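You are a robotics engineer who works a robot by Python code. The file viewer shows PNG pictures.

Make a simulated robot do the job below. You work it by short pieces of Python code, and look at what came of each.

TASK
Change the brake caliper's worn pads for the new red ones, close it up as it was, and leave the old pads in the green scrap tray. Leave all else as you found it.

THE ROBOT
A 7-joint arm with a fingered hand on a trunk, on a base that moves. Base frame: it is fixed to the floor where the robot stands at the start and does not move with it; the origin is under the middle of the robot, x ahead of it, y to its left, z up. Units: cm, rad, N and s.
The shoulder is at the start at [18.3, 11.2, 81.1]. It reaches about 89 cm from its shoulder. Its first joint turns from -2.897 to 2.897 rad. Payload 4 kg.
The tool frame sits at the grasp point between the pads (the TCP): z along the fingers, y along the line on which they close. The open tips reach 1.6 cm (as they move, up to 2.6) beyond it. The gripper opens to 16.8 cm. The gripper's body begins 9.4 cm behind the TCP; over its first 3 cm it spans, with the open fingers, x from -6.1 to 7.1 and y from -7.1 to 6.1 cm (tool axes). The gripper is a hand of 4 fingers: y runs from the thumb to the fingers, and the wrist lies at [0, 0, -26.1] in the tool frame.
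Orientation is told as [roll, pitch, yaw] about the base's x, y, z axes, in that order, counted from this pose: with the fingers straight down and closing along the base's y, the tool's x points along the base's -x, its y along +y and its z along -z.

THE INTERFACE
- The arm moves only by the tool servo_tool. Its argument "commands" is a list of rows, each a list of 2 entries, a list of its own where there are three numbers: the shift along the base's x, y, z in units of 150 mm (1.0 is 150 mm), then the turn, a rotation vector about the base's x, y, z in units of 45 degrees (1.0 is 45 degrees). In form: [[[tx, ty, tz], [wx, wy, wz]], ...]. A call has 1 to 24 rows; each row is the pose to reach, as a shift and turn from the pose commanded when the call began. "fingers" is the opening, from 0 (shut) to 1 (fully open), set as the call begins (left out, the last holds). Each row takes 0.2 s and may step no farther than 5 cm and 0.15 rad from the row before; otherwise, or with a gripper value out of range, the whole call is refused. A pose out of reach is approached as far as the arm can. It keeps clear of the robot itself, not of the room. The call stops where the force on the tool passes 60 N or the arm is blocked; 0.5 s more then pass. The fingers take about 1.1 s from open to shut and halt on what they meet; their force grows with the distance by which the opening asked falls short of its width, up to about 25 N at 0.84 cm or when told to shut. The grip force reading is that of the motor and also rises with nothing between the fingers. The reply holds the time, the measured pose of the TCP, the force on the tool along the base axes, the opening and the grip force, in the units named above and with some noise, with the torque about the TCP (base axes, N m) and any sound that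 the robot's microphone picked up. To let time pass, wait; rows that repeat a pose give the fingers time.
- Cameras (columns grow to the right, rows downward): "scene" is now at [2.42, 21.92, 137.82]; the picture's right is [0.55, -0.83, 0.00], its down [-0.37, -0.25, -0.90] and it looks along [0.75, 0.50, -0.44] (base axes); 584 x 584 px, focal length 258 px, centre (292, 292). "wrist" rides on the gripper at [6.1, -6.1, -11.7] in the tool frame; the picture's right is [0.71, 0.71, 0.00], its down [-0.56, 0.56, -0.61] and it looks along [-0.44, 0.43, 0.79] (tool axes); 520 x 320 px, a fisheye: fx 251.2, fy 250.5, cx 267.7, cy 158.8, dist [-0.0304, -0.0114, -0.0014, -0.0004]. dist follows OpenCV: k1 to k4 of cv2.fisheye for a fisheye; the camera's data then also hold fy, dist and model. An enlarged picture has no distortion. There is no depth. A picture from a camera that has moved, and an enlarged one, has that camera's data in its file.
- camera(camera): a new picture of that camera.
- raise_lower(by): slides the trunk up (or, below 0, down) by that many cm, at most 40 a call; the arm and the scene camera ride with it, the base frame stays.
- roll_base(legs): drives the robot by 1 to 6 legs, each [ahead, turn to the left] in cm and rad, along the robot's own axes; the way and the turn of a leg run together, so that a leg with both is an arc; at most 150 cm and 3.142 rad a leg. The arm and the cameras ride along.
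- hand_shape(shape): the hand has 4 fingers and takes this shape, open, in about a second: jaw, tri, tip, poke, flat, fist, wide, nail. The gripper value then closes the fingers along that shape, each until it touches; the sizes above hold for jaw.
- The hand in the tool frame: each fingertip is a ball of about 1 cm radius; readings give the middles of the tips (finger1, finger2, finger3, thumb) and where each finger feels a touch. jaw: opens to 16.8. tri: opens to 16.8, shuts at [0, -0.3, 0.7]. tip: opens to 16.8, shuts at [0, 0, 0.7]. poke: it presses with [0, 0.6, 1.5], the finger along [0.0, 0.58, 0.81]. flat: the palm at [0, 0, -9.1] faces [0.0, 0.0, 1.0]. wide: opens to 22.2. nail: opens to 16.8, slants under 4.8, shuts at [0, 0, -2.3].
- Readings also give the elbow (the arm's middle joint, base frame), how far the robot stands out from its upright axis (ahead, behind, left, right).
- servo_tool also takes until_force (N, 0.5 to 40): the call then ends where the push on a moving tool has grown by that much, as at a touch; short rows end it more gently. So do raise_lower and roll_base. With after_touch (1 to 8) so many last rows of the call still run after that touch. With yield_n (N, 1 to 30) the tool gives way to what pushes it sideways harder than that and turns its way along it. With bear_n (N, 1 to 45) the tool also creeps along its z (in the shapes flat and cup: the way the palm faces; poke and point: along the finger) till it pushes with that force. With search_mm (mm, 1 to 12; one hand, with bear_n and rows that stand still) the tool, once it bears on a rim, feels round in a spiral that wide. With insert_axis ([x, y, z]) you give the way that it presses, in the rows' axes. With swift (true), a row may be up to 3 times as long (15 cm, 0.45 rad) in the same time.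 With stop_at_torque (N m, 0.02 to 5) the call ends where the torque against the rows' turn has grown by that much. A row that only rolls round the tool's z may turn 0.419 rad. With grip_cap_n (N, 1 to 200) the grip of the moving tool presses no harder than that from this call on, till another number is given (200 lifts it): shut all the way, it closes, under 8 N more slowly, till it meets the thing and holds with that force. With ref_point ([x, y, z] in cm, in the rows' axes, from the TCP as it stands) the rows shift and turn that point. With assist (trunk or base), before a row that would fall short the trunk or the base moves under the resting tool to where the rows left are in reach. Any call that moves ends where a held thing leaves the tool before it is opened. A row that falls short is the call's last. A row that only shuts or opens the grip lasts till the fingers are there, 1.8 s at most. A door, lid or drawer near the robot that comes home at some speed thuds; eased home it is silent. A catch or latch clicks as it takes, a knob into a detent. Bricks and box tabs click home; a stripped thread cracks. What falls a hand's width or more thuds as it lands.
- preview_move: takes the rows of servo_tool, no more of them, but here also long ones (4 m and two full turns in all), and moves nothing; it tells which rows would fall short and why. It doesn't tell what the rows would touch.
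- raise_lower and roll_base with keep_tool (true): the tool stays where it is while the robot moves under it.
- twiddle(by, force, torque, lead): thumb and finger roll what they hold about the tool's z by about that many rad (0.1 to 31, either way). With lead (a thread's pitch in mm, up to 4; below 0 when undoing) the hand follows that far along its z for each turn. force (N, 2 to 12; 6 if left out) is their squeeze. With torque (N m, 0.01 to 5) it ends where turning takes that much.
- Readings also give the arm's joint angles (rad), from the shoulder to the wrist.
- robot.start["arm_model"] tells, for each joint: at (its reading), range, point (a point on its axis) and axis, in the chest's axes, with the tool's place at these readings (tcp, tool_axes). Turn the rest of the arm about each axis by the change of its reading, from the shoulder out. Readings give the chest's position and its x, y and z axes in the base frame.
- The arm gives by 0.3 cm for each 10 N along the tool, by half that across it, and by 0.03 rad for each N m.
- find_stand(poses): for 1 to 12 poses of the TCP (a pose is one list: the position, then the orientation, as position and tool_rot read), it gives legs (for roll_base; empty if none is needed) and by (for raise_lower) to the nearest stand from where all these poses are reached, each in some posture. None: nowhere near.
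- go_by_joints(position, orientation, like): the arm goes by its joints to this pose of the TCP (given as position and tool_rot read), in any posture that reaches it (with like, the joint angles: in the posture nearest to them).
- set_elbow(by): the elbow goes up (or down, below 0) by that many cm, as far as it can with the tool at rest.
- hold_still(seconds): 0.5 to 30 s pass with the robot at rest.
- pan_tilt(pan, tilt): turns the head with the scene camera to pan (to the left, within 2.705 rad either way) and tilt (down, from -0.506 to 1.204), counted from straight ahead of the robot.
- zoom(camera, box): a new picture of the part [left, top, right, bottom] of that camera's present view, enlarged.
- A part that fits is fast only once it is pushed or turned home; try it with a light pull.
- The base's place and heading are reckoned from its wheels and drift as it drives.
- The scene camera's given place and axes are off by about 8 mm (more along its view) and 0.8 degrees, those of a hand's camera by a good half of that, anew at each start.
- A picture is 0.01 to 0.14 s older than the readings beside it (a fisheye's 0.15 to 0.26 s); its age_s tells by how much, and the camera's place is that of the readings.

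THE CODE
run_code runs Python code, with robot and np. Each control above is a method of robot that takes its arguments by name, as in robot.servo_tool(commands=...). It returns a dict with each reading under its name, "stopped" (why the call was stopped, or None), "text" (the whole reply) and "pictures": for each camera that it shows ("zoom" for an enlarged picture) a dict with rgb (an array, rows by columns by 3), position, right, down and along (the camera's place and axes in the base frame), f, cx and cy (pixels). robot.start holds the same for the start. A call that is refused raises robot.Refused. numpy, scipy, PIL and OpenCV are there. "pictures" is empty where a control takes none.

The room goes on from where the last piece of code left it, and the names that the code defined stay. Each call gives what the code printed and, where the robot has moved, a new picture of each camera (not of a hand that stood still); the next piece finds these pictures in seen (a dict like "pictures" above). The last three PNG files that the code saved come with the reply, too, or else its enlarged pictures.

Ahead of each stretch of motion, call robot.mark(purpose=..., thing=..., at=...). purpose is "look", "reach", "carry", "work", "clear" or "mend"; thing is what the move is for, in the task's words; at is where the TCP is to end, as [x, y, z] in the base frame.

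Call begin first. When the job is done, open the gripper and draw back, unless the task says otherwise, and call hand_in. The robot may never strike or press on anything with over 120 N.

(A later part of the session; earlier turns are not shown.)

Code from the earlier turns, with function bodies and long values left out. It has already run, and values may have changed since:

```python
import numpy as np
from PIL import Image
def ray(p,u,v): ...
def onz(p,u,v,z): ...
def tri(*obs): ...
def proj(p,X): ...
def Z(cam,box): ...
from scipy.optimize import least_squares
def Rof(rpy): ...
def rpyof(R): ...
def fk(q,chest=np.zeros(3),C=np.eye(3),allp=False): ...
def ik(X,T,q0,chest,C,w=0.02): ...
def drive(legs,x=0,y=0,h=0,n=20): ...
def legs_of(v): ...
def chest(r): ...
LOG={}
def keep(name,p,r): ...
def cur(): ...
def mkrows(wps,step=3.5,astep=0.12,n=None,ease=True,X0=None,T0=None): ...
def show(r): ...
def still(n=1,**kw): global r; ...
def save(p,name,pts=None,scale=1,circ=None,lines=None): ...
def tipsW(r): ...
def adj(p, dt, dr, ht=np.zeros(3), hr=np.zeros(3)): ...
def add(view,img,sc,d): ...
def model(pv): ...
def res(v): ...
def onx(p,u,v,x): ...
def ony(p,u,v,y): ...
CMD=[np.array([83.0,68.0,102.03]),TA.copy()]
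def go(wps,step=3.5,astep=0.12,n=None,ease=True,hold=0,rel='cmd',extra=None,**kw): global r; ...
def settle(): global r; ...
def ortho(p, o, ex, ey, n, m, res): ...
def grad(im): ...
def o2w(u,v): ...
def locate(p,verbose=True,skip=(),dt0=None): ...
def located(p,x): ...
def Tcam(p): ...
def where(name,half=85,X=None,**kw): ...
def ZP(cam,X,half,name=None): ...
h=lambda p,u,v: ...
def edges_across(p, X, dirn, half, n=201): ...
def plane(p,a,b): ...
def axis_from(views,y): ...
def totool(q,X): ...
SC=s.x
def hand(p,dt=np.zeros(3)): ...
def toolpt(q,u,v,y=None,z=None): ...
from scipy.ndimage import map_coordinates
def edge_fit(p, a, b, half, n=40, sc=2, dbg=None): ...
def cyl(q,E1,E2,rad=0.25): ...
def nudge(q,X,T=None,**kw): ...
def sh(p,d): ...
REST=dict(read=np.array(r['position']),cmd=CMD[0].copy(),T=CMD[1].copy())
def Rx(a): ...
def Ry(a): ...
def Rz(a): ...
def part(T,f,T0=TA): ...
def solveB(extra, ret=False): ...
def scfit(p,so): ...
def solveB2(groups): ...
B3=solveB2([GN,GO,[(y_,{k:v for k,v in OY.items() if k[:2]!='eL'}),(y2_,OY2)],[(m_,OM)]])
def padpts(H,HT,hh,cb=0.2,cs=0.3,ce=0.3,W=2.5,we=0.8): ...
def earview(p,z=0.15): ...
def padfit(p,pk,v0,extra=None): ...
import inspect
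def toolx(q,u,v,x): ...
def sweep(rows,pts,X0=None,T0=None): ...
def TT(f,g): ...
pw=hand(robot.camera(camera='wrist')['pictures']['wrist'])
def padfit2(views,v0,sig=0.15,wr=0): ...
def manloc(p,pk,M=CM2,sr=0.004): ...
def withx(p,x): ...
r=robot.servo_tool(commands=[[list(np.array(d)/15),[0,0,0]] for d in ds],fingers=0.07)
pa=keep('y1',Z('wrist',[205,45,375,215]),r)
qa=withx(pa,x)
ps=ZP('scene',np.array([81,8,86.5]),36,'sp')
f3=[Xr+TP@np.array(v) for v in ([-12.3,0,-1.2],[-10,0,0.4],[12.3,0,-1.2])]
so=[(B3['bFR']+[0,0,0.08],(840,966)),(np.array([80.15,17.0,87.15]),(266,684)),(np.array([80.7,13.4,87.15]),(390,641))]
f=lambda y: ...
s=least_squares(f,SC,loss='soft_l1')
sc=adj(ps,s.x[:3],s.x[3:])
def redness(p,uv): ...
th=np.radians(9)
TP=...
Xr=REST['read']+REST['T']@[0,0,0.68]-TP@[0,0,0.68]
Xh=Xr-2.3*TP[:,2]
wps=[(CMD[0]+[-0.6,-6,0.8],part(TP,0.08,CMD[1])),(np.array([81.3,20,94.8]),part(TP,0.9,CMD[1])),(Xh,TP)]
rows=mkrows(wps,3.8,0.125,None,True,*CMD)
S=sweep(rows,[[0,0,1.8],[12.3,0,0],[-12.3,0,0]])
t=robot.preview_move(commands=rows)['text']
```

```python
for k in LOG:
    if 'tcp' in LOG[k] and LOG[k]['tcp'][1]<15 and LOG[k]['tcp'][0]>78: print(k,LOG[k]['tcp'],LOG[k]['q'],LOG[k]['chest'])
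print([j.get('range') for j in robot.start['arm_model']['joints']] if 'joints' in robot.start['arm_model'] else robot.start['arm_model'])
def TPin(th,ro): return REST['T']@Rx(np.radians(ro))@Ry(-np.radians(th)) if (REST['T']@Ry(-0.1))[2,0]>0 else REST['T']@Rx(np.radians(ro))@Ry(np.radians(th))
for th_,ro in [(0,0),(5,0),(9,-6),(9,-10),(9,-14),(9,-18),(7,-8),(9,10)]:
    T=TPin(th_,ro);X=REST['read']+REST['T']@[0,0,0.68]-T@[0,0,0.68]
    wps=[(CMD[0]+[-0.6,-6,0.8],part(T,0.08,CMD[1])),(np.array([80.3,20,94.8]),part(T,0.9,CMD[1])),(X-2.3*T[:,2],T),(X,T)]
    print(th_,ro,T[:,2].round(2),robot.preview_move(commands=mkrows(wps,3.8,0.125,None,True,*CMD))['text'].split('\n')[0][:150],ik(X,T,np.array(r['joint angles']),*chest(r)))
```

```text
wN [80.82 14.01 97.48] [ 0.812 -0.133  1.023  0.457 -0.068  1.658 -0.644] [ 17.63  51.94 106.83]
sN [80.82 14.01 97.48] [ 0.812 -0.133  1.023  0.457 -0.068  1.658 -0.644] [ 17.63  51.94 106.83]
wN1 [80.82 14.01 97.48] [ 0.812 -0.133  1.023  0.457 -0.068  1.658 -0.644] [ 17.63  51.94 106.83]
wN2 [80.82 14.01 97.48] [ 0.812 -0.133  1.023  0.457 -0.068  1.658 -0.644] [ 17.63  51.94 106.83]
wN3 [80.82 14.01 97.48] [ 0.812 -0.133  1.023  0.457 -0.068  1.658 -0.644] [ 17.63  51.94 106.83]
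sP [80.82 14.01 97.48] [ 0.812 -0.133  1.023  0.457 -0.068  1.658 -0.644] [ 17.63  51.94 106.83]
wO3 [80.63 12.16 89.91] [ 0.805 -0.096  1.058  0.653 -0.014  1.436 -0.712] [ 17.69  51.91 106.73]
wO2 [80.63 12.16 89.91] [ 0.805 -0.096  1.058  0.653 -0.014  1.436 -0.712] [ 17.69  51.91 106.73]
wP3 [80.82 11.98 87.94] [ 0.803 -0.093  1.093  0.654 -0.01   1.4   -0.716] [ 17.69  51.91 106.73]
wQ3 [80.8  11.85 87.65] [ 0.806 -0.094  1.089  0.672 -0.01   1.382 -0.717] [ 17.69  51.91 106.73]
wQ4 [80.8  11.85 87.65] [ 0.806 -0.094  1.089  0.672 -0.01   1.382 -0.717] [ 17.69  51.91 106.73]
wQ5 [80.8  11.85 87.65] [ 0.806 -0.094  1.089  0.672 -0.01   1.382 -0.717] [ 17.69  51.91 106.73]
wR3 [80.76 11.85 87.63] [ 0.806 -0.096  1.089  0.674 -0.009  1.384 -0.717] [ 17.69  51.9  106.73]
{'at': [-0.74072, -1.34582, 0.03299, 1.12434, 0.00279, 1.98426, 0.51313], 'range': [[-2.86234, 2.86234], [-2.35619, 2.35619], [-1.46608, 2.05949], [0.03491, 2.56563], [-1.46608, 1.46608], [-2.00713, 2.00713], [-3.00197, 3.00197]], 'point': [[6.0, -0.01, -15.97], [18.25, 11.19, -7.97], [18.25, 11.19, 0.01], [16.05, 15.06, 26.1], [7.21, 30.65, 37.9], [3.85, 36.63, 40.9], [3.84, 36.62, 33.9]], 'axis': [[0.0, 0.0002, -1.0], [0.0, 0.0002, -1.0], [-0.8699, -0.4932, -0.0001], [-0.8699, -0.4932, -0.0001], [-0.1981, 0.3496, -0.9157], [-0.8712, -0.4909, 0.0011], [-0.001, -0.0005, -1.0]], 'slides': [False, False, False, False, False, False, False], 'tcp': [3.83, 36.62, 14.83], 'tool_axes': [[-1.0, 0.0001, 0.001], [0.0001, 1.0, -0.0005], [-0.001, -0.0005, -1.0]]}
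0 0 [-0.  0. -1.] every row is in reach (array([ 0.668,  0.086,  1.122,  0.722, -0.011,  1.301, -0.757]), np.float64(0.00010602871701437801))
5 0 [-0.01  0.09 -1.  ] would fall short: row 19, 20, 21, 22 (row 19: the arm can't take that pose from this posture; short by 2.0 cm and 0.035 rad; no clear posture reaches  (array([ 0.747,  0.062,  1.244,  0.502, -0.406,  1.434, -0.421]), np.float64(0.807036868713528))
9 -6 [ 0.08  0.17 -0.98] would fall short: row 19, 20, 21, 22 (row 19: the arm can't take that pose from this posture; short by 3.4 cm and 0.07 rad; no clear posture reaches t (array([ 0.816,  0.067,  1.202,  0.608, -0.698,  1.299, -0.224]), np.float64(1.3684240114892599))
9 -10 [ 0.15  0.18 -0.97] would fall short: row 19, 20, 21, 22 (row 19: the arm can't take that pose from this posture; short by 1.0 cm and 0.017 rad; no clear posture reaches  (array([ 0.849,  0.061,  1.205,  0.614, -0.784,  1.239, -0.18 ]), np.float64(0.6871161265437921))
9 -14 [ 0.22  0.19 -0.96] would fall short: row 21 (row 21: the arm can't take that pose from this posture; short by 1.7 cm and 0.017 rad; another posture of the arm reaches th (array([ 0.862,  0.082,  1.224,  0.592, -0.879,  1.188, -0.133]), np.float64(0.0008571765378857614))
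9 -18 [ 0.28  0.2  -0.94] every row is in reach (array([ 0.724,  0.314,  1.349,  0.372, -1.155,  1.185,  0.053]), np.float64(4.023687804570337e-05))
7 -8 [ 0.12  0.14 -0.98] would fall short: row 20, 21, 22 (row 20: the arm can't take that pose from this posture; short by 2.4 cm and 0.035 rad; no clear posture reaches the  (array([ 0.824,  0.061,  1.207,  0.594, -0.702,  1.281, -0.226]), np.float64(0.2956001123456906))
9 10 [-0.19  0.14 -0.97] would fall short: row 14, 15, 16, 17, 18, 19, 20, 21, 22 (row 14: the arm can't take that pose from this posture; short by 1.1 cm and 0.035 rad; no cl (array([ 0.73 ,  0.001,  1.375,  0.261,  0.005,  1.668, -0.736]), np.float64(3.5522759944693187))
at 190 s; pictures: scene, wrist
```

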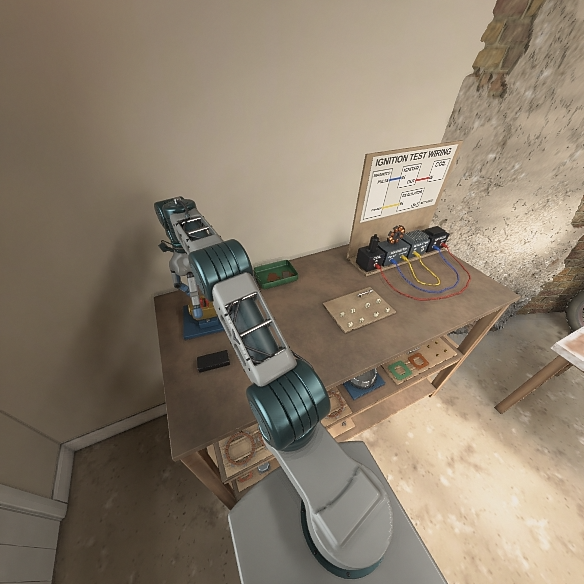

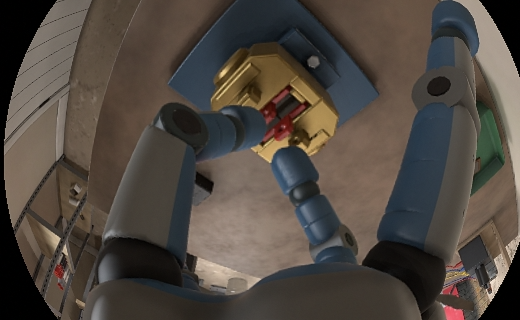

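```python
last=None
for k in LOG:
    if 'tips' in LOG[k]:
        t=(np.round(LOG[k]['tcp'],1).tolist(),LOG[k]['tips'].round(1).tolist())
        if t!=last: print(k,*t)
        last=t
ks=['wI2','wJ2','wK2','wL2','wM3','wN2','wO3','wQ3','wR3']
im=Image.new('RGB',(1560,1560))
for i,k in enumerate(ks): im.paste(Image.fromarray(LOG[k]['rgb']).resize((520,520)),((i%3)*520,(i//3)*520))
im.save('a.png')
```

```text
wA0 [78.0, 75.0, 107.0] [[9.3, 0.0, 0.7], [-0.1, 9.3, 0.7], [-9.2, 0.0, 0.8], [0.0, -9.3, 0.8]]
wB [84.5, 72.4, 99.9] [[7.1, -0.0, 0.6], [-0.0, 6.9, 0.6], [-7.0, 0.0, 0.7], [-0.0, -7.0, 0.7]]
wC [86.6, 72.9, 95.0] [[7.1, -0.0, 0.6], [-0.0, 6.9, 0.6], [-7.0, 0.0, 0.7], [-0.0, -7.0, 0.7]]
wC2 [86.6, 72.8, 95.0] [[5.3, -0.0, 0.6], [-0.0, 3.3, 0.6], [-5.1, 0.0, 0.6], [0.0, -2.5, 0.7]]
wD [86.8, 73.0, 98.6] [[5.3, -0.0, 0.6], [-0.0, 3.3, 0.6], [-5.1, 0.0, 0.6], [0.0, -2.5, 0.7]]
sE [67.6, 72.9, 86.9] [[5.3, -0.0, 0.6], [-0.0, 3.3, 0.6], [-5.1, 0.0, 0.6], [0.0, -2.5, 0.7]]
wE2 [67.6, 72.9, 86.9] [[6.9, 0.1, 0.6], [0.0, 6.6, 0.7], [-6.8, 0.0, 0.6], [0.0, -6.6, 0.8]]
wF [83.2, 67.9, 101.9] [[12.0, -0.1, -0.8], [0.0, 9.3, 0.6], [-12.1, -0.0, -0.9], [-0.0, -9.3, 0.6]]
wG [87.2, 69.0, 97.0] [[12.4, 0.0, -1.3], [-0.1, 2.2, 0.5], [-12.4, 0.0, -1.2], [0.0, -2.1, 0.6]]
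sG [87.2, 69.0, 97.0] [[12.4, 0.0, -1.3], [-0.0, 2.8, 0.6], [-12.5, -0.1, -1.3], [0.0, -2.6, 0.7]]
wG2 [87.2, 69.0, 97.0] [[12.4, 0.0, -1.3], [-0.1, 2.2, 0.5], [-12.4, 0.0, -1.2], [0.0, -2.1, 0.6]]
wH [86.8, 69.1, 94.9] [[12.5, 0.0, -1.3], [0.0, 2.4, 0.8], [-12.4, 0.1, -1.3], [0.0, -2.4, 0.7]]
wI [86.8, 69.0, 95.3] [[11.7, -0.0, -0.6], [-0.0, 1.3, 0.5], [-11.7, -0.1, -0.7], [-0.0, -0.8, 0.5]]
wJ [86.7, 67.5, 95.2] [[11.9, 0.0, -0.8], [0.0, 1.1, 0.4], [-11.5, 0.0, -0.6], [0.0, -0.7, 0.5]]
wK [86.9, 67.3, 94.3] [[12.3, -0.0, -1.4], [0.0, 2.0, 0.7], [-12.4, -0.0, -1.2], [0.0, -2.2, 0.7]]
wL [86.9, 67.6, 94.4] [[12.0, 0.0, -1.0], [0.1, 1.3, 0.7], [-12.1, 0.0, -1.0], [-0.0, -1.1, 0.7]]
wM [87.1, 62.3, 94.6] [[11.8, 0.0, -0.8], [0.1, 1.3, 0.7], [-10.9, -0.0, 0.0], [0.0, -1.0, 0.5]]
wN [80.8, 14.0, 97.5] [[9.8, 0.0, 0.5], [-0.0, 1.3, 0.6], [-10.9, -0.0, 0.0], [-0.0, -1.2, 0.5]]
wO3 [80.6, 12.2, 89.9] [[9.8, 0.0, 0.5], [-0.0, 1.3, 0.6], [-10.9, -0.0, 0.0], [-0.0, -1.2, 0.5]]
wP3 [80.8, 12.0, 87.9] [[9.8, 0.0, 0.5], [-0.0, 1.3, 0.6], [-10.9, -0.0, 0.0], [-0.0, -1.2, 0.5]]
wQ3 [80.8, 11.8, 87.6] [[9.8, 0.0, 0.5], [-0.0, 1.3, 0.6], [-10.9, -0.0, 0.0], [-0.0, -1.0, 0.6]]
wR3 [80.8, 11.8, 87.6] [[12.2, 0.0, -1.1], [0.0, 1.7, 0.5], [-12.1, 0.0, -1.0], [-0.0, -1.7, 0.4]]
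wS [87.0, 71.9, 96.9] [[12.4, 0.0, -1.3], [-0.1, 2.4, 0.6], [-12.4, 0.0, -1.3], [0.1, -2.4, 0.7]]
wT [86.7, 71.8, 94.9] [[12.4, 0.0, -1.3], [-0.1, 2.4, 0.6], [-12.4, 0.0, -1.3], [0.1, -2.5, 0.6]]
wU [86.9, 71.8, 94.9] [[11.0, 0.0, -0.4], [0.0, 1.3, 0.3], [-11.1, 0.1, -0.2], [0.0, -1.5, 0.4]]
wV [86.8, 71.9, 99.3] [[9.7, -0.0, 0.5], [0.0, 1.3, 0.3], [-9.7, 0.0, 0.6], [0.0, -1.5, 0.4]]
wW [100.5, 41.9, 91.2] [[9.7, -0.0, 0.5], [-0.0, 1.4, 0.3], [-9.7, 0.0, 0.6], [0.0, -1.5, 0.4]]
wX [100.6, 41.9, 91.2] [[12.3, 0.0, -1.1], [-0.0, 3.1, 0.6], [-12.4, -0.0, -1.1], [0.0, -3.0, 0.7]]
wY [72.7, 11.8, 93.8] [[12.4, -0.0, -1.4], [0.0, 2.6, 0.6], [-12.5, -0.0, -1.2], [-0.0, -2.6, 0.6]]
wZ [72.8, 11.8, 91.0] [[12.5, 0.0, -1.3], [-0.1, 2.2, 0.7], [-12.4, 0.0, -1.2], [0.1, -2.3, 0.7]]
wa [72.9, 11.8, 90.8] [[11.3, 0.0, -0.3], [-0.0, 1.3, 0.4], [-10.6, -0.0, 0.2], [0.0, -1.8, 0.5]]
wb [72.9, 11.6, 93.2] [[10.8, 0.0, -0.0], [0.1, 1.3, 0.4], [-9.8, 0.0, 0.4], [0.1, -1.7, 0.4]]
wc [86.7, 72.2, 99.4] [[10.8, 0.0, -0.1], [0.1, 1.3, 0.4], [-9.8, 0.0, 0.4], [0.1, -1.7, 0.4]]
wd [87.1, 72.0, 98.2] [[10.8, 0.0, -0.1], [0.1, 1.3, 0.4], [-9.8, 0.0, 0.4], [0.1, -1.7, 0.4]]
we [87.2, 72.1, 97.8] [[10.8, 0.0, -0.1], [-0.1, 1.1, 0.4], [-9.8, 0.0, 0.4], [-0.0, -1.9, 0.5]]
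wf [87.0, 72.0, 94.8] [[10.8, 0.0, -0.1], [-0.1, 1.1, 0.4], [-9.8, 0.0, 0.4], [0.0, -1.9, 0.4]]
wg [86.9, 74.0, 95.1] [[12.4, 0.0, -1.2], [0.0, 2.3, 0.6], [-12.3, 0.0, -1.3], [-0.0, -2.3, 0.6]]
wh2 [86.9, 74.0, 95.0] [[10.3, 0.1, 0.2], [0.0, 1.5, 0.6], [-10.1, 0.1, 0.3], [0.0, -1.5, 0.5]]
wi [86.9, 73.8, 99.4] [[9.7, 0.0, 0.6], [0.0, 1.5, 0.6], [-9.7, -0.0, 0.6], [0.0, -1.5, 0.5]]
wj [100.3, 46.8, 91.2] [[9.7, 0.0, 0.6], [0.0, 1.5, 0.6], [-9.7, -0.0, 0.6], [-0.0, -1.4, 0.5]]
wk [100.6, 44.6, 90.7] [[9.7, 0.0, 0.6], [0.0, 1.5, 0.6], [-9.7, -0.0, 0.6], [-0.0, -1.4, 0.5]]
wl [100.7, 44.8, 90.6] [[12.5, -0.0, -1.2], [-0.0, 2.9, 0.6], [-12.3, 0.0, -1.2], [-0.0, -3.0, 0.6]]
wm [72.0, 16.6, 93.0] [[12.5, -0.0, -1.2], [0.0, 2.3, 0.7], [-12.4, 0.1, -1.3], [0.0, -2.4, 0.7]]
wn [72.1, 16.4, 91.0] [[12.5, -0.0, -1.2], [0.0, 2.3, 0.7], [-12.4, 0.1, -1.3], [0.0, -2.4, 0.7]]
wo [72.4, 16.3, 93.4] [[12.2, -0.0, -1.2], [-0.0, 0.9, 0.7], [-12.2, -0.0, -1.2], [0.1, -1.1, 0.6]]
wp [72.4, 16.3, 93.4] [[12.1, -0.1, -1.0], [-0.1, 0.6, 0.6], [-12.0, 0.0, -0.9], [-0.0, -0.8, 0.7]]
wq [74.7, 16.9, 91.3] [[12.4, 0.0, -1.2], [0.0, 2.6, 0.7], [-12.4, 0.0, -1.3], [-0.0, -2.6, 0.7]]
wr [75.0, 16.9, 88.4] [[12.4, 0.0, -1.2], [0.0, 2.6, 0.7], [-12.4, 0.0, -1.3], [-0.0, -2.6, 0.7]]
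ws [74.9, 16.9, 88.4] [[9.9, 0.0, 0.4], [0.1, 1.1, 0.6], [-10.1, 0.1, 0.3], [-0.0, -2.1, 0.5]]
wt [74.7, 17.0, 88.2] [[10.5, -0.0, 0.2], [0.0, 1.5, 0.6], [-10.5, 0.0, 0.0], [0.1, -1.5, 0.6]]
wu [74.2, 16.7, 89.9] [[9.7, -0.0, 0.5], [0.0, 1.5, 0.6], [-9.8, 0.0, 0.5], [0.1, -1.5, 0.6]]
wv [73.4, 16.7, 90.9] [[11.5, -0.1, -0.6], [-0.0, 0.6, 0.6], [-11.5, 0.1, -0.6], [0.0, -0.7, 0.6]]
wv2 [73.4, 16.8, 90.9] [[9.8, -0.0, 0.5], [-0.0, 0.6, 0.6], [-9.8, -0.0, 0.5], [0.0, -0.7, 0.6]]
ww [68.5, 16.5, 90.6] [[12.3, -0.0, -1.2], [-0.1, 2.7, 0.7], [-12.3, -0.0, -1.4], [-0.1, -2.6, 0.7]]
w2 [68.7, 16.3, 88.5] [[12.3, -0.0, -1.2], [-0.1, 2.7, 0.7], [-12.3, -0.0, -1.4], [-0.1, -2.6, 0.7]]
w3 [68.7, 16.3, 88.5] [[10.5, 0.0, 0.1], [0.0, 1.6, 0.7], [-10.3, -0.1, 0.2], [-0.0, -1.5, 0.6]]
w4 [69.2, 16.3, 90.2] [[9.7, 0.0, 0.5], [0.0, 1.6, 0.7], [-9.8, 0.0, 0.6], [-0.0, -1.5, 0.6]]
w5 [69.4, 16.4, 90.6] [[11.0, 0.0, -0.2], [0.0, 1.6, 0.7], [-11.1, -0.0, -0.2], [0.0, -1.5, 0.8]]
w6 [69.2, 16.3, 90.6] [[12.4, 0.0, -1.2], [-0.0, 2.4, 0.7], [-12.3, -0.0, -1.2], [0.0, -2.4, 0.6]]
w7 [66.6, 15.7, 91.0] [[12.4, 0.0, -1.2], [-0.0, 1.9, 0.7], [-12.4, -0.0, -1.3], [-0.0, -2.0, 0.6]]
w8 [68.4, 16.1, 89.6] [[12.4, 0.0, -1.2], [-0.0, 1.9, 0.7], [-12.4, -0.0, -1.3], [-0.0, -2.0, 0.6]]
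w9 [68.4, 16.1, 89.6] [[11.2, 0.0, -0.3], [0.1, 0.8, 0.6], [-11.2, 0.0, -0.3], [0.0, -0.7, 0.5]]
x1 [70.5, 16.8, 94.5] [[9.7, -0.1, 0.5], [0.1, 0.8, 0.6], [-9.7, 0.0, 0.4], [0.0, -0.7, 0.5]]
x2 [86.6, 73.8, 100.5] [[9.7, -0.1, 0.5], [0.1, 0.8, 0.6], [-9.7, 0.0, 0.4], [0.0, -0.7, 0.5]]
x5 [87.0, 74.3, 98.7] [[9.7, -0.1, 0.5], [0.1, 0.8, 0.6], [-9.7, 0.0, 0.4], [0.0, -0.7, 0.5]]
x7 [87.0, 73.9, 98.0] [[9.7, -0.1, 0.5], [0.1, 0.8, 0.6], [-9.7, 0.0, 0.4], [0.0, -0.7, 0.5]]
x9 [86.8, 74.0, 96.3] [[9.7, -0.1, 0.5], [0.1, 0.8, 0.6], [-9.7, 0.0, 0.4], [0.0, -0.7, 0.5]]
y1 [86.9, 73.6, 98.4] [[12.4, -0.0, -1.2], [0.0, 1.6, 0.5], [-12.4, 0.1, -1.2], [-0.1, -1.6, 0.7]]
at 190 s; pictures: a.png
```

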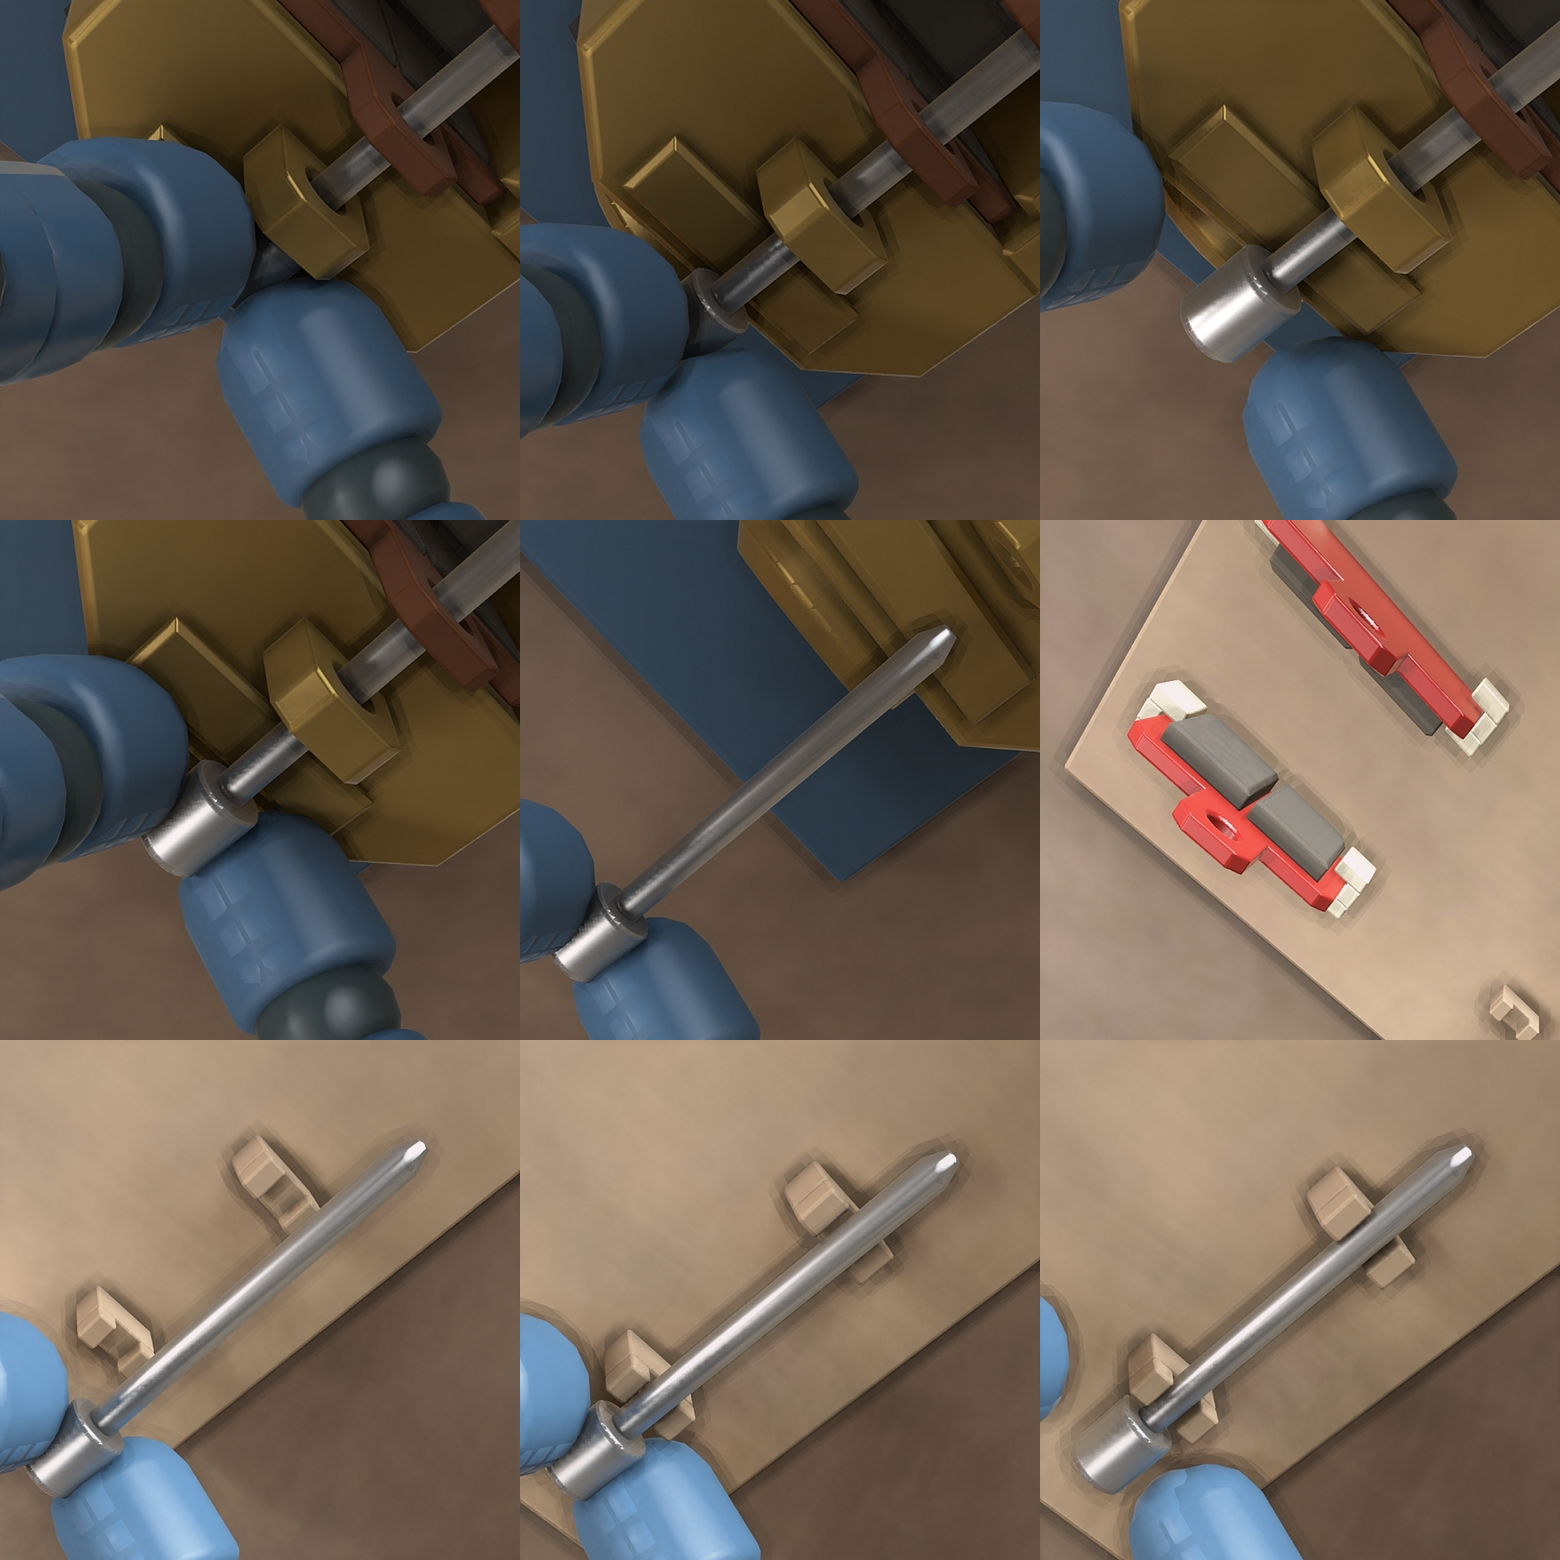

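```python
for th_,ro in [(3,0),(4,-3),(5,-4),(5,-6),(6,-7)]:
    T=TPin(th_,ro);X=REST['read']+REST['T']@[0,0,0.68]-T@[0,0,0.68]
    wps=[(CMD[0]+[-0.6,-6,0.8],part(T,0.08,CMD[1])),(np.array([80.3,20,94.0]),part(T,0.9,CMD[1])),(X-2.3*T[:,2],T),(X,T),(X+[0,0.2,1.5],T)]
    print(th_,ro,T[:,2].round(2),robot.preview_move(commands=mkrows(wps,3.9,0.125,None,True,*CMD))['text'].split('\n')[0][:150],ik(X,T,np.array(r['joint angles']),*chest(r)))
```

```text
3 0 [-0.01  0.06 -1.  ] would fall short: row 19 (row 19: the arm can't take that pose from this posture; short by 1.7 cm and 0.035 rad; another posture of the arm reaches th (array([ 0.74 ,  0.054,  1.264,  0.457, -0.336,  1.454, -0.474]), np.float64(0.050376321241855565))
4 -3 [ 0.04  0.08 -1.  ] would fall short: row 19 (row 19: the arm can't take that pose from this posture; short by 1.6 cm and 0.017 rad; another posture of the arm reaches th (array([ 0.762,  0.073,  1.242,  0.506, -0.518,  1.393, -0.339]), np.float64(0.0011288080594747192))
5 -4 [ 0.06  0.1  -0.99] would fall short: row 19, 21 (row 19: the arm can't take that pose from this posture; short by 2.5 cm and 0.035 rad; no clear posture reaches the last (array([ 0.783,  0.062,  1.221,  0.551, -0.552,  1.359, -0.319]), np.float64(0.21267385514176662))
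5 -6 [ 0.09  0.1  -0.99] would fall short: row 19 (row 19: the arm can't take that pose from this posture; short by 0.8 cm and 0.017 rad; another posture of the arm reaches th (array([ 0.759,  0.125,  1.264,  0.474, -0.72 ,  1.36 , -0.194]), np.float64(0.00021975566541809785))
6 -7 [ 0.11  0.12 -0.99] would fall short: row 19 (row 19: the arm can't take that pose from this posture; short by 1.7 cm and 0.035 rad; no clear posture reaches the last pos (array([ 0.812,  0.061,  1.21 ,  0.58 , -0.658,  1.303, -0.253]), np.float64(0.09551664148030525))
at 190 s; pictures: scene, wrist
```

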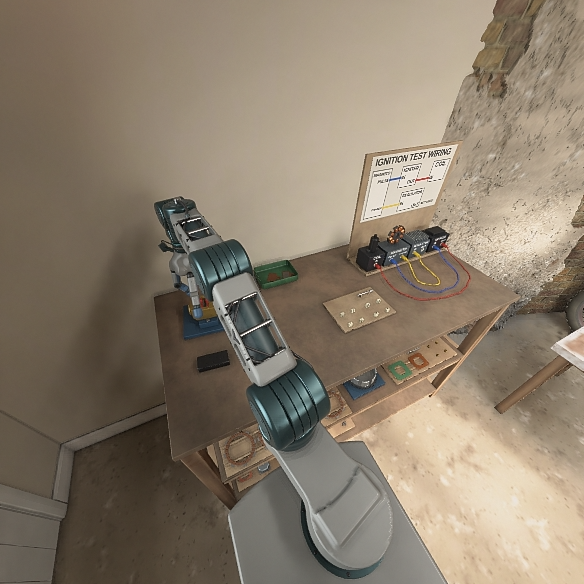

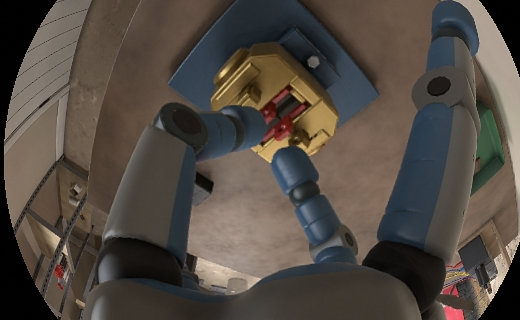

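```python
T=Rof([0,0,-1.442]);Xh=REST['read']+[0,0,2.0]
robot.mark(purpose="reach",thing="retaining pin",at=REST['read'].round(2).tolist())
wps=[(CMD[0]+[-0.6,-6,0.6],part(T,0.08,CMD[1])),(np.array([80.3,19,93.2]),part(T,0.92,CMD[1])),(Xh,T)]
rows=mkrows(wps,3.9,0.125,None,True,*CMD);print(len(rows))
S=sweep(rows,[[0,0,1.8],[12.3,0,0],[-12.3,0,0]]);print(S.round(1).reshape(len(S),-1)[[0,1,2,-5,-4,-3,-2,-1]])
t=robot.preview_move(commands=rows)['text'];print(t);assert 'every row' in t
go(wps,3.9,0.125,fingers=0.12)
settle()
pa=keep('y3',Z('wrist',[255,55,375,175]),r);qa=hand(pa);save(qa,'a.png',scale=2);print(qa['Xm'],CMD[0])
```

```text
21
[[ 86.5  71.4  97.   98.9  70.8  98.   74.4  72.1  99.5]
 [ 86.2  68.9  97.2  98.6  67.9  97.9  74.2  70.1 100.2]
 [ 85.8  66.1  97.3  98.2  64.6  97.5  74.   68.  100.6]
 [ 78.6  20.8  93.4  83.4   9.4  92.3  77.2  33.   95.1]
 [ 78.5  18.1  92.9  82.9   6.5  92.1  77.7  30.5  94. ]
 [ 78.6  15.7  91.9  82.6   3.9  91.4  78.2  28.1  92.6]
 [ 78.8  13.5  90.7  82.5   1.7  90.5  78.8  26.   91.1]
 [ 79.   11.6  89.6  82.4  -0.3  89.6  79.2  24.   89.6]]
would fall short: row 5, 6, 7, 8, 9, 10, 11, 12, 13, 14, 15, 16, 17, 18, 19, 20, 21 (row 5: joint 6 at its end (1 is at the shoulder); short by 0.9 cm and 0.035 rad; no clear posture reaches the last pose from here; with assist the robot looks for a place from which the rows are in reach)
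fingertips at the last pose, as now bent (base frame): [[83.6, -0.4, 89.6], [80.2, 11.7, 91.2], [80.5, 24.2, 89.6], [80.1, 11.7, 88.0]]
Traceback (most recent call last):
  File "code137", line 7, in <module>
    t=robot.preview_move(commands=rows)['text'];print(t);assert 'every row' in t
                                                                ^^^^^^^^^^^^^^^^
AssertionError
at 190 s; pictures: scene, wrist
```

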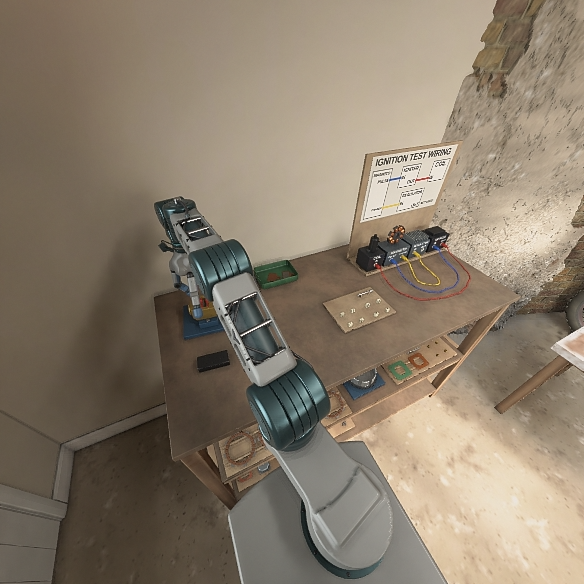

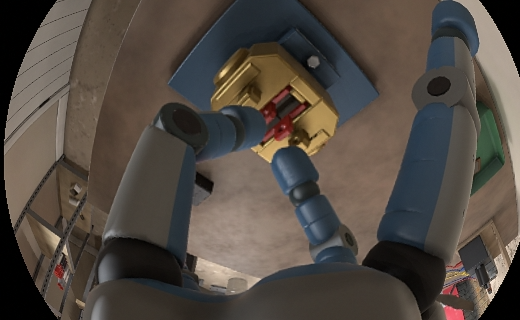

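```python
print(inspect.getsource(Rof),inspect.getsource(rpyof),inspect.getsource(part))
R0=np.diag([-1.,1,-1])
print(Rof([0,0,-1.442]).round(3),REST['T'].round(3),Rof(r['tool_rot']).round(3),CMD[1].round(3))
import types,dis
mine=set('p1 q1 ps pk W7 Rm7 o7 gp7 pw ks im k i gt d p2 q2 pk2 s p3 q3 U Zu X0 p4 q4 pk4 p5 q5 pk5 post p6 q6 pk6 th ue TF hole off Xg Xp wps pts yawF tilt rows S ob p7 q7 pk7 Wa Rma oa ha Wb Rmb hb p8 q8 pk8 Wc Rmc oc hc p9 q9 pk9 Wd Rmd od rp pa qa TL psf bk t qq v pb qb g x pkb Rt ot We Rme oe sl o_ nm u zr pz Rdes rv dR bm Xn padT Rp op P z Cs ds R0 o0 sw m W_ Rm_ TP Xr f3 sc so f zs Ps rd Xh th_ ro T X last'.split())
def gl(c):
    o={i.argval for i in dis.get_instructions(c) if i.opname=='LOAD_GLOBAL'}
    for k in c.co_consts:
        if isinstance(k,types.CodeType): o|=gl(k)
    return o
for n_,fn in list(globals().items()):
    if isinstance(fn,types.FunctionType) and fn.__globals__ is globals():
        b=gl(fn.__code__)&mine
        if b: print(n_,b)
```

```text
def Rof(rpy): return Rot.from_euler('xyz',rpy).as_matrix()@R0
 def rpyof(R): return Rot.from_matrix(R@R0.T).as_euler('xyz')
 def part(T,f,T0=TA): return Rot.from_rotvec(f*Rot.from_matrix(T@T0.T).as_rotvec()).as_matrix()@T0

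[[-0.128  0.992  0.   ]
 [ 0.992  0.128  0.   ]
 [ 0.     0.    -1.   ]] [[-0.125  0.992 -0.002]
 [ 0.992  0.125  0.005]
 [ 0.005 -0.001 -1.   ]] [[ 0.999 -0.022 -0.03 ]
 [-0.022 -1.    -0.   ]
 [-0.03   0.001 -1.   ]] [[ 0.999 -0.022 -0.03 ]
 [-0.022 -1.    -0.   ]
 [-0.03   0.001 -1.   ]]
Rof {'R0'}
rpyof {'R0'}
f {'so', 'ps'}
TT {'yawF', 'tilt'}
at 190 s; pictures: none, as the robot has not moved
```

```python
T=Rof([0,0,-1.442]);Xh=REST['read']+[0,0,2.0]
wps=[(CMD[0]+[-0.6,-6,0.6],part(T,0.08,CMD[1])),(np.array([80.3,19,93.2]),part(T,0.92,CMD[1])),(Xh,T)]
rows=mkrows(wps,3.9,0.125,None,True,*CMD);print(len(rows))
S=sweep(rows,[[0,0,1.8],[12.3,0,0],[-12.3,0,0]]);print(S.round(1).reshape(len(S),-1)[[0,1,2,-5,-4,-3,-2,-1]])
t=robot.preview_move(commands=rows)['text'];print(t);assert 'every row' in t and S[:,:,2].min()>87.5
go(wps,3.9,0.125,fingers=0.12)
settle()
pa=keep('y3',Z('wrist',[255,55,375,175]),r);qa=hand(pa);save(qa,'a.png',scale=2);print(qa['Xm'],CMD[0])
```

```text
20
[[86.6 71.5 97.  98.9 71.8 98.4 74.3 71.1 99.1]
 [86.3 69.  97.2 98.6 70.  98.7 74.1 67.9 99.4]
 [86.  66.2 97.3 98.2 68.1 98.7 73.9 64.3 99.4]
 [80.3 21.4 91.9 81.1 33.7 93.7 79.5  9.1 93.8]
 [80.3 18.6 91.3 80.3 30.9 93.1 80.3  6.3 93.1]
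 [80.4 16.  90.3 79.8 28.3 92.  81.1  3.8 92.1]
 [80.6 13.8 89.  79.5 26.1 90.8 81.8  1.6 90.8]
 [80.8 11.9 87.9 79.2 24.  89.6 82.4 -0.3 89.6]]
every row is in reach
fingertips at the last pose, as now bent (base frame): [[79.2, 24.1, 90.8], [82.4, 12.0, 89.0], [82.5, -0.5, 90.8], [79.2, 11.6, 88.9]]
clock: 195.0 | position: [80.51, 11.98, 89.61] | tool_rot: [-0.001, -0.002, -1.437] | contact_force: [-0.2, -0.2, -0.3] | wrist_torque: [-0.01, 0.01, -0.03] | grip_width: 2.14 | grasp_force: 0.0 | fingertips: [[12.43, -0.03, -1.15], [-0.02, 1.98, 0.6], [-12.4, 0.06, -1.24], [0.02, -2.0, 0.7]] | joint angles: [0.703, 0.038, 1.07, 0.756, 0.009, 1.314, -0.771] | joints allow a turn about the tool's z of: [4.363, -2.269] | trunk travel left (down, up): [-58.4, 0.6] | chest position: [17.65, 51.89, 109.89] | STOPPED: None
clock: 195.5 | position: [80.5, 11.98, 89.59] | tool_rot: [-0.003, -0.003, -1.439] | contact_force: [-1.0, -0.4, -0.5] | mean force: [-0.06, -0.22, -0.19] | wrist_torque: [0.0, -0.03, 0.04] | grip_width: 2.14 | grasp_force: 0.1 | fingertips: [[12.43, -0.03, -1.15], [-0.02, 1.98, 0.6], [-12.4, 0.06, -1.24], [0.02, -2.0, 0.7]] | joint angles: [0.703, 0.038, 1.068, 0.757, 0.009, 1.314, -0.77] | trunk travel left (down, up): [-58.4, 0.6] | chest position: [17.66, 51.88, 109.88] | STOPPED: None
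[80.53  11.966 89.876] [80.8  11.85 89.65]
at 195 s; pictures: scene, wrist, a.png
```

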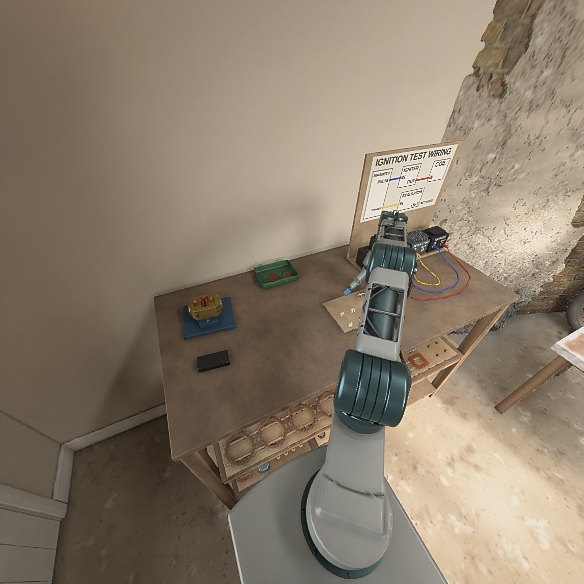

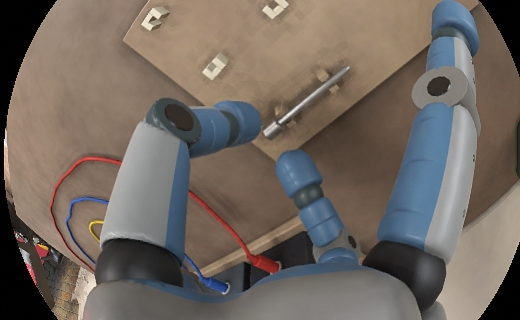

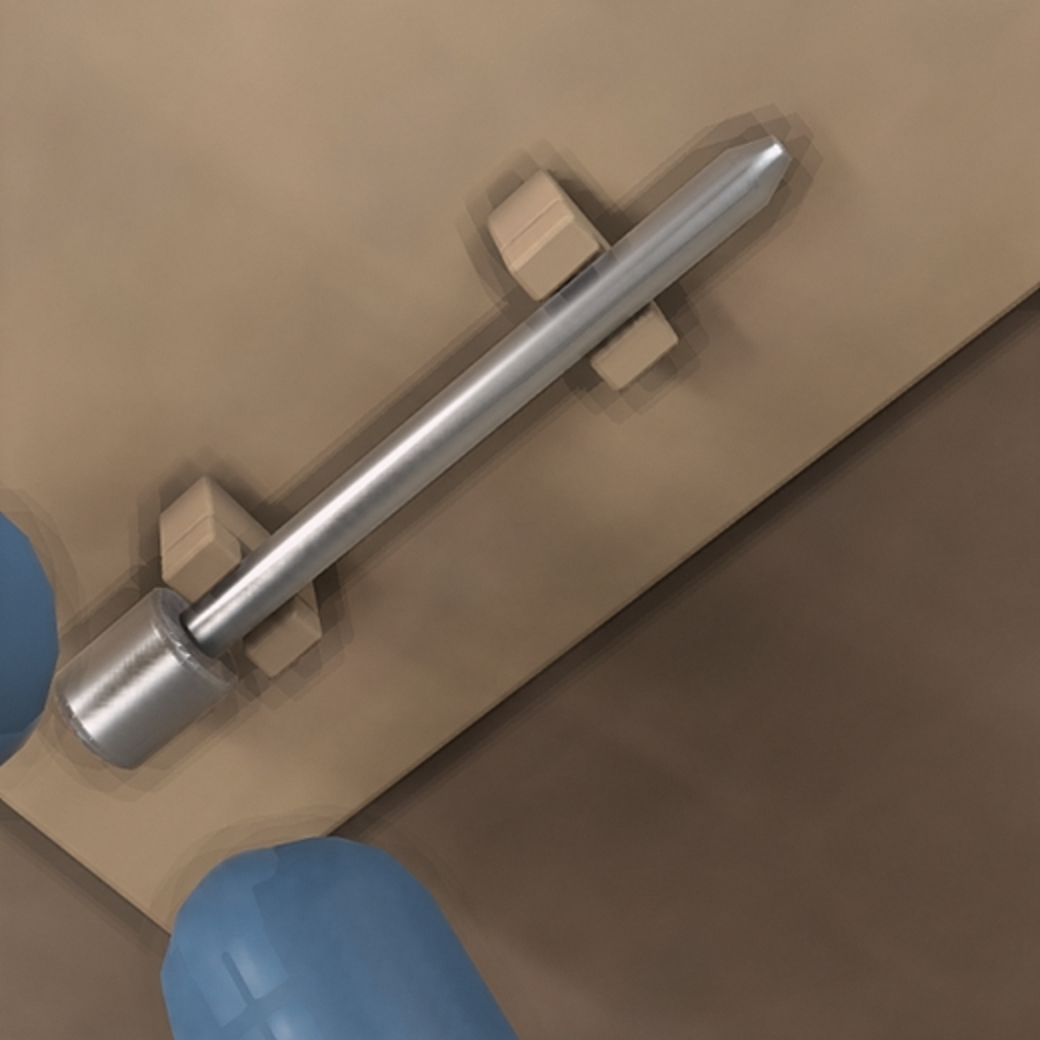

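```python
qQ=hand(LOG['wQ3']);qR=hand(LOG['wR3']);qL=hand(LOG['wL2']);qM=hand(LOG['wM3'])
print(qQ['f'],qa['f'])
save(qQ,'b.png',scale=2)
for nm,q,J,Tp in [('Q',qQ,(216,776),(866,234)),('R',qR,(224,760),(856,222)),('now',qa,(199,637),(782,146))]:
    for z in ((0.6,0.7,0.8,0.9) if nm!='now' else (2.5,2.7,2.9)):
        a=toolpt(q,*J,z=z);b=toolpt(q,*Tp,z=z);print(nm,z,a.round(2),b.round(2),np.linalg.norm(a-b).round(3))
E1=edge_fit(qa,(255,553),(715,163),3);E2=edge_fit(qa,(305,586),(750,218),3);print(E1,E2)
X_,d_,_=cyl(qa,E1,E2);d_=d_*np.sign(d_[1]);xt=totool(qa,X_);dt_=d_@qa['Tm'];print(xt-dt_*xt[0]/dt_[0],dt_)
print(onx(qa,199/2,637/2,80.9),tri([h(qa,199,637),h(qR,224,760)]) if True else '')
```

```text
947.7 947.7
Q 0.6 [0.9  0.16 0.6 ] [6.64 0.04 0.6 ] 5.739
Q 0.7 [0.86 0.22 0.7 ] [6.65 0.1  0.7 ] 5.786
Q 0.8 [0.82 0.27 0.8 ] [6.65 0.15 0.8 ] 5.834
Q 0.9 [0.78 0.32 0.9 ] [6.66 0.2  0.9 ] 5.881
R 0.6 [1.05 0.1  0.6 ] [ 6.64 -0.07  0.6 ] 5.592
R 0.7 [1.01 0.15 0.7 ] [ 6.64 -0.02  0.7 ] 5.638
R 0.8 [0.97 0.2  0.8 ] [6.65 0.03 0.8 ] 5.684
R 0.9 [0.92 0.26 0.9 ] [6.65 0.08 0.9 ] 5.731
now 2.5 [0.96 0.03 2.5 ] [6.64 0.05 2.5 ] 5.686
now 2.7 [0.89 0.11 2.7 ] [6.65 0.14 2.7 ] 5.767
now 2.9 [0.81 0.2  2.9 ] [6.66 0.23 2.9 ] 5.848
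((np.float64(253.30037669763271), np.float64(550.9953161049001)), (np.float64(713.111938110768), np.float64(160.7730552075726)), np.float64(0.04997290300613111)) ((np.float64(304.9322044993612), np.float64(585.9180190277601)), (np.float64(750.3397627123775), np.float64(218.41085436686947)), np.float64(0.03770147023038623))
[0.    0.114 2.738] [ 1.     0.007 -0.001]
Traceback (most recent call last):
  File "code140", line 10, in <module>
    print(onx(qa,199/2,637/2,80.9),tri([h(qa,199,637),h(qR,224,760)]) if True else '')
                                   ~~~^^^^^^^^^^^^^^^^^^^^^^^^^^^^^^^
  File "code2", line 17, in tri
    for p,u,v in obs:
        ^^^^^
ValueError: not enough values to unpack (expected 3, got 2)
at 195 s; pictures: b.png
```

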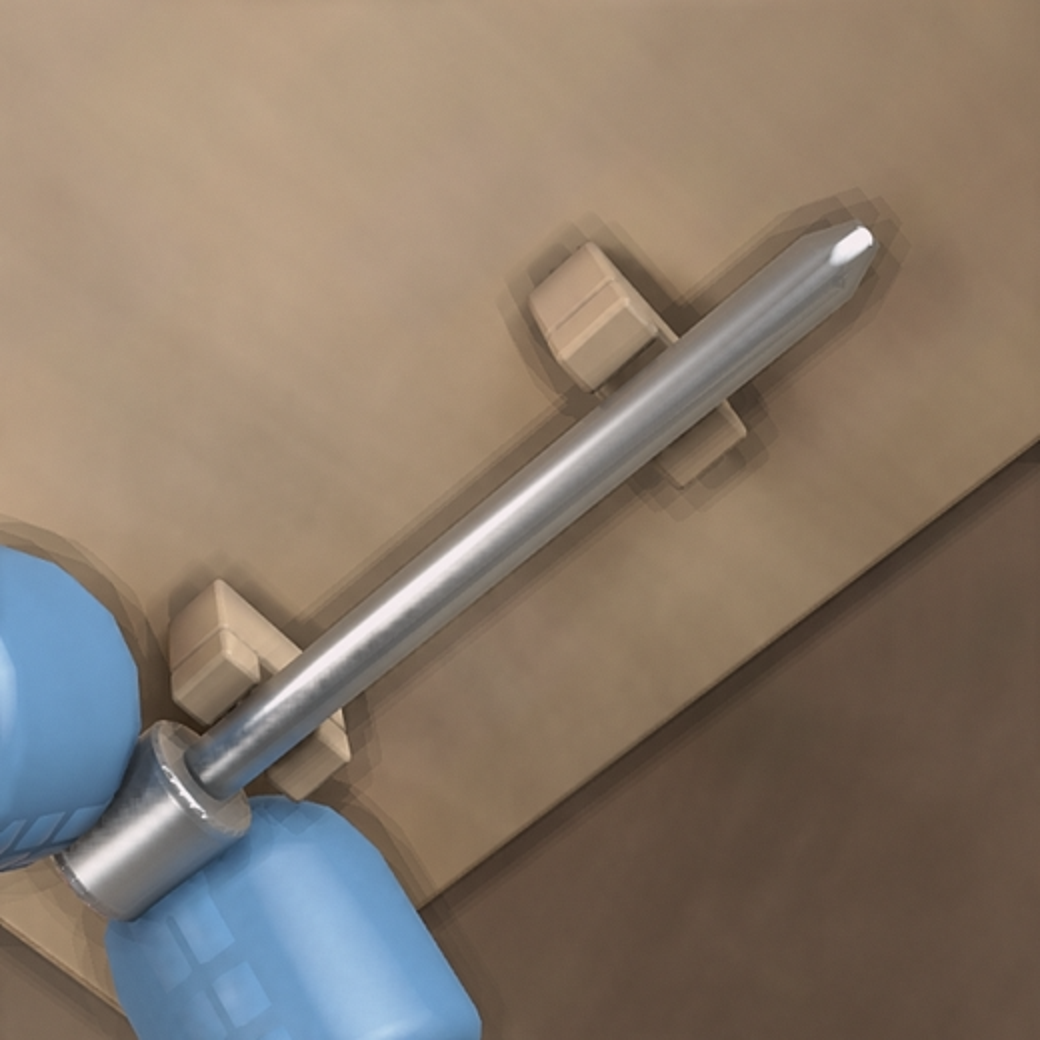

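```python
d=qa['Tm']@np.array([0.1,0.1,2.05])
go([(CMD[0]+d,None)],step=1.0,until_force=3)
settle()
pa=keep('y4',Z('wrist',[255,55,375,175]),r);qa=hand(pa);save(qa,'a.png',scale=2);print(qa['Xm'],CMD[0])
```

```text
clock: 197.2 | position: [80.89, 11.8, 87.66] | tool_rot: [-0.003, -0.003, -1.439] | contact_force: [0.0, -0.4, 0.9] | wrist_torque: [-0.06, 0.0, 0.0] | grip_width: 2.19 | grasp_force: 0.0 | fingertips: [[12.43, -0.03, -1.15], [-0.02, 1.98, 0.6], [-12.4, 0.06, -1.24], [0.03, -1.97, 0.6]] | touch: [-, -, -, [0.16, -2.09, 1.89]] | joint angles: [0.702, 0.037, 1.119, 0.733, 0.01, 1.292, -0.766] | joints allow a turn about the tool's z of: [4.363, -2.269] | trunk travel left (down, up): [-58.4, 0.6] | chest position: [17.65, 51.88, 109.88] | stopped in row 4: the force on the tool changed by as much as was asked; the commanded pose now lies on the row's line, as far along as the tool got | STOPPED: stopped in row 4: the force on the tool changed by as much as was asked; the commanded pose now lies on the row's line, as far along as the tool got
clock: 197.7 | position: [80.89, 11.8, 87.66] | tool_rot: [-0.003, -0.003, -1.439] | contact_force: [0.4, 1.0, 1.3] | mean force: [0.04, 0.16, 0.66] | wrist_torque: [0.0, 0.02, 0.0] | grip_width: 2.19 | grasp_force: 0.0 | fingertips: [[12.43, -0.03, -1.15], [-0.02, 1.98, 0.6], [-12.4, 0.06, -1.24], [0.03, -1.97, 0.6]] | touch: [-, -, -, [0.12, -1.98, 1.8]] | joint angles: [0.702, 0.037, 1.119, 0.733, 0.01, 1.29, -0.766] | trunk travel left (down, up): [-58.4, 0.6] | chest position: [17.65, 51.88, 109.88] | STOPPED: None
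[80.974 12.014 87.834] [80.89 11.8  87.66]
at 198 s; pictures: scene, wrist, a.png
```

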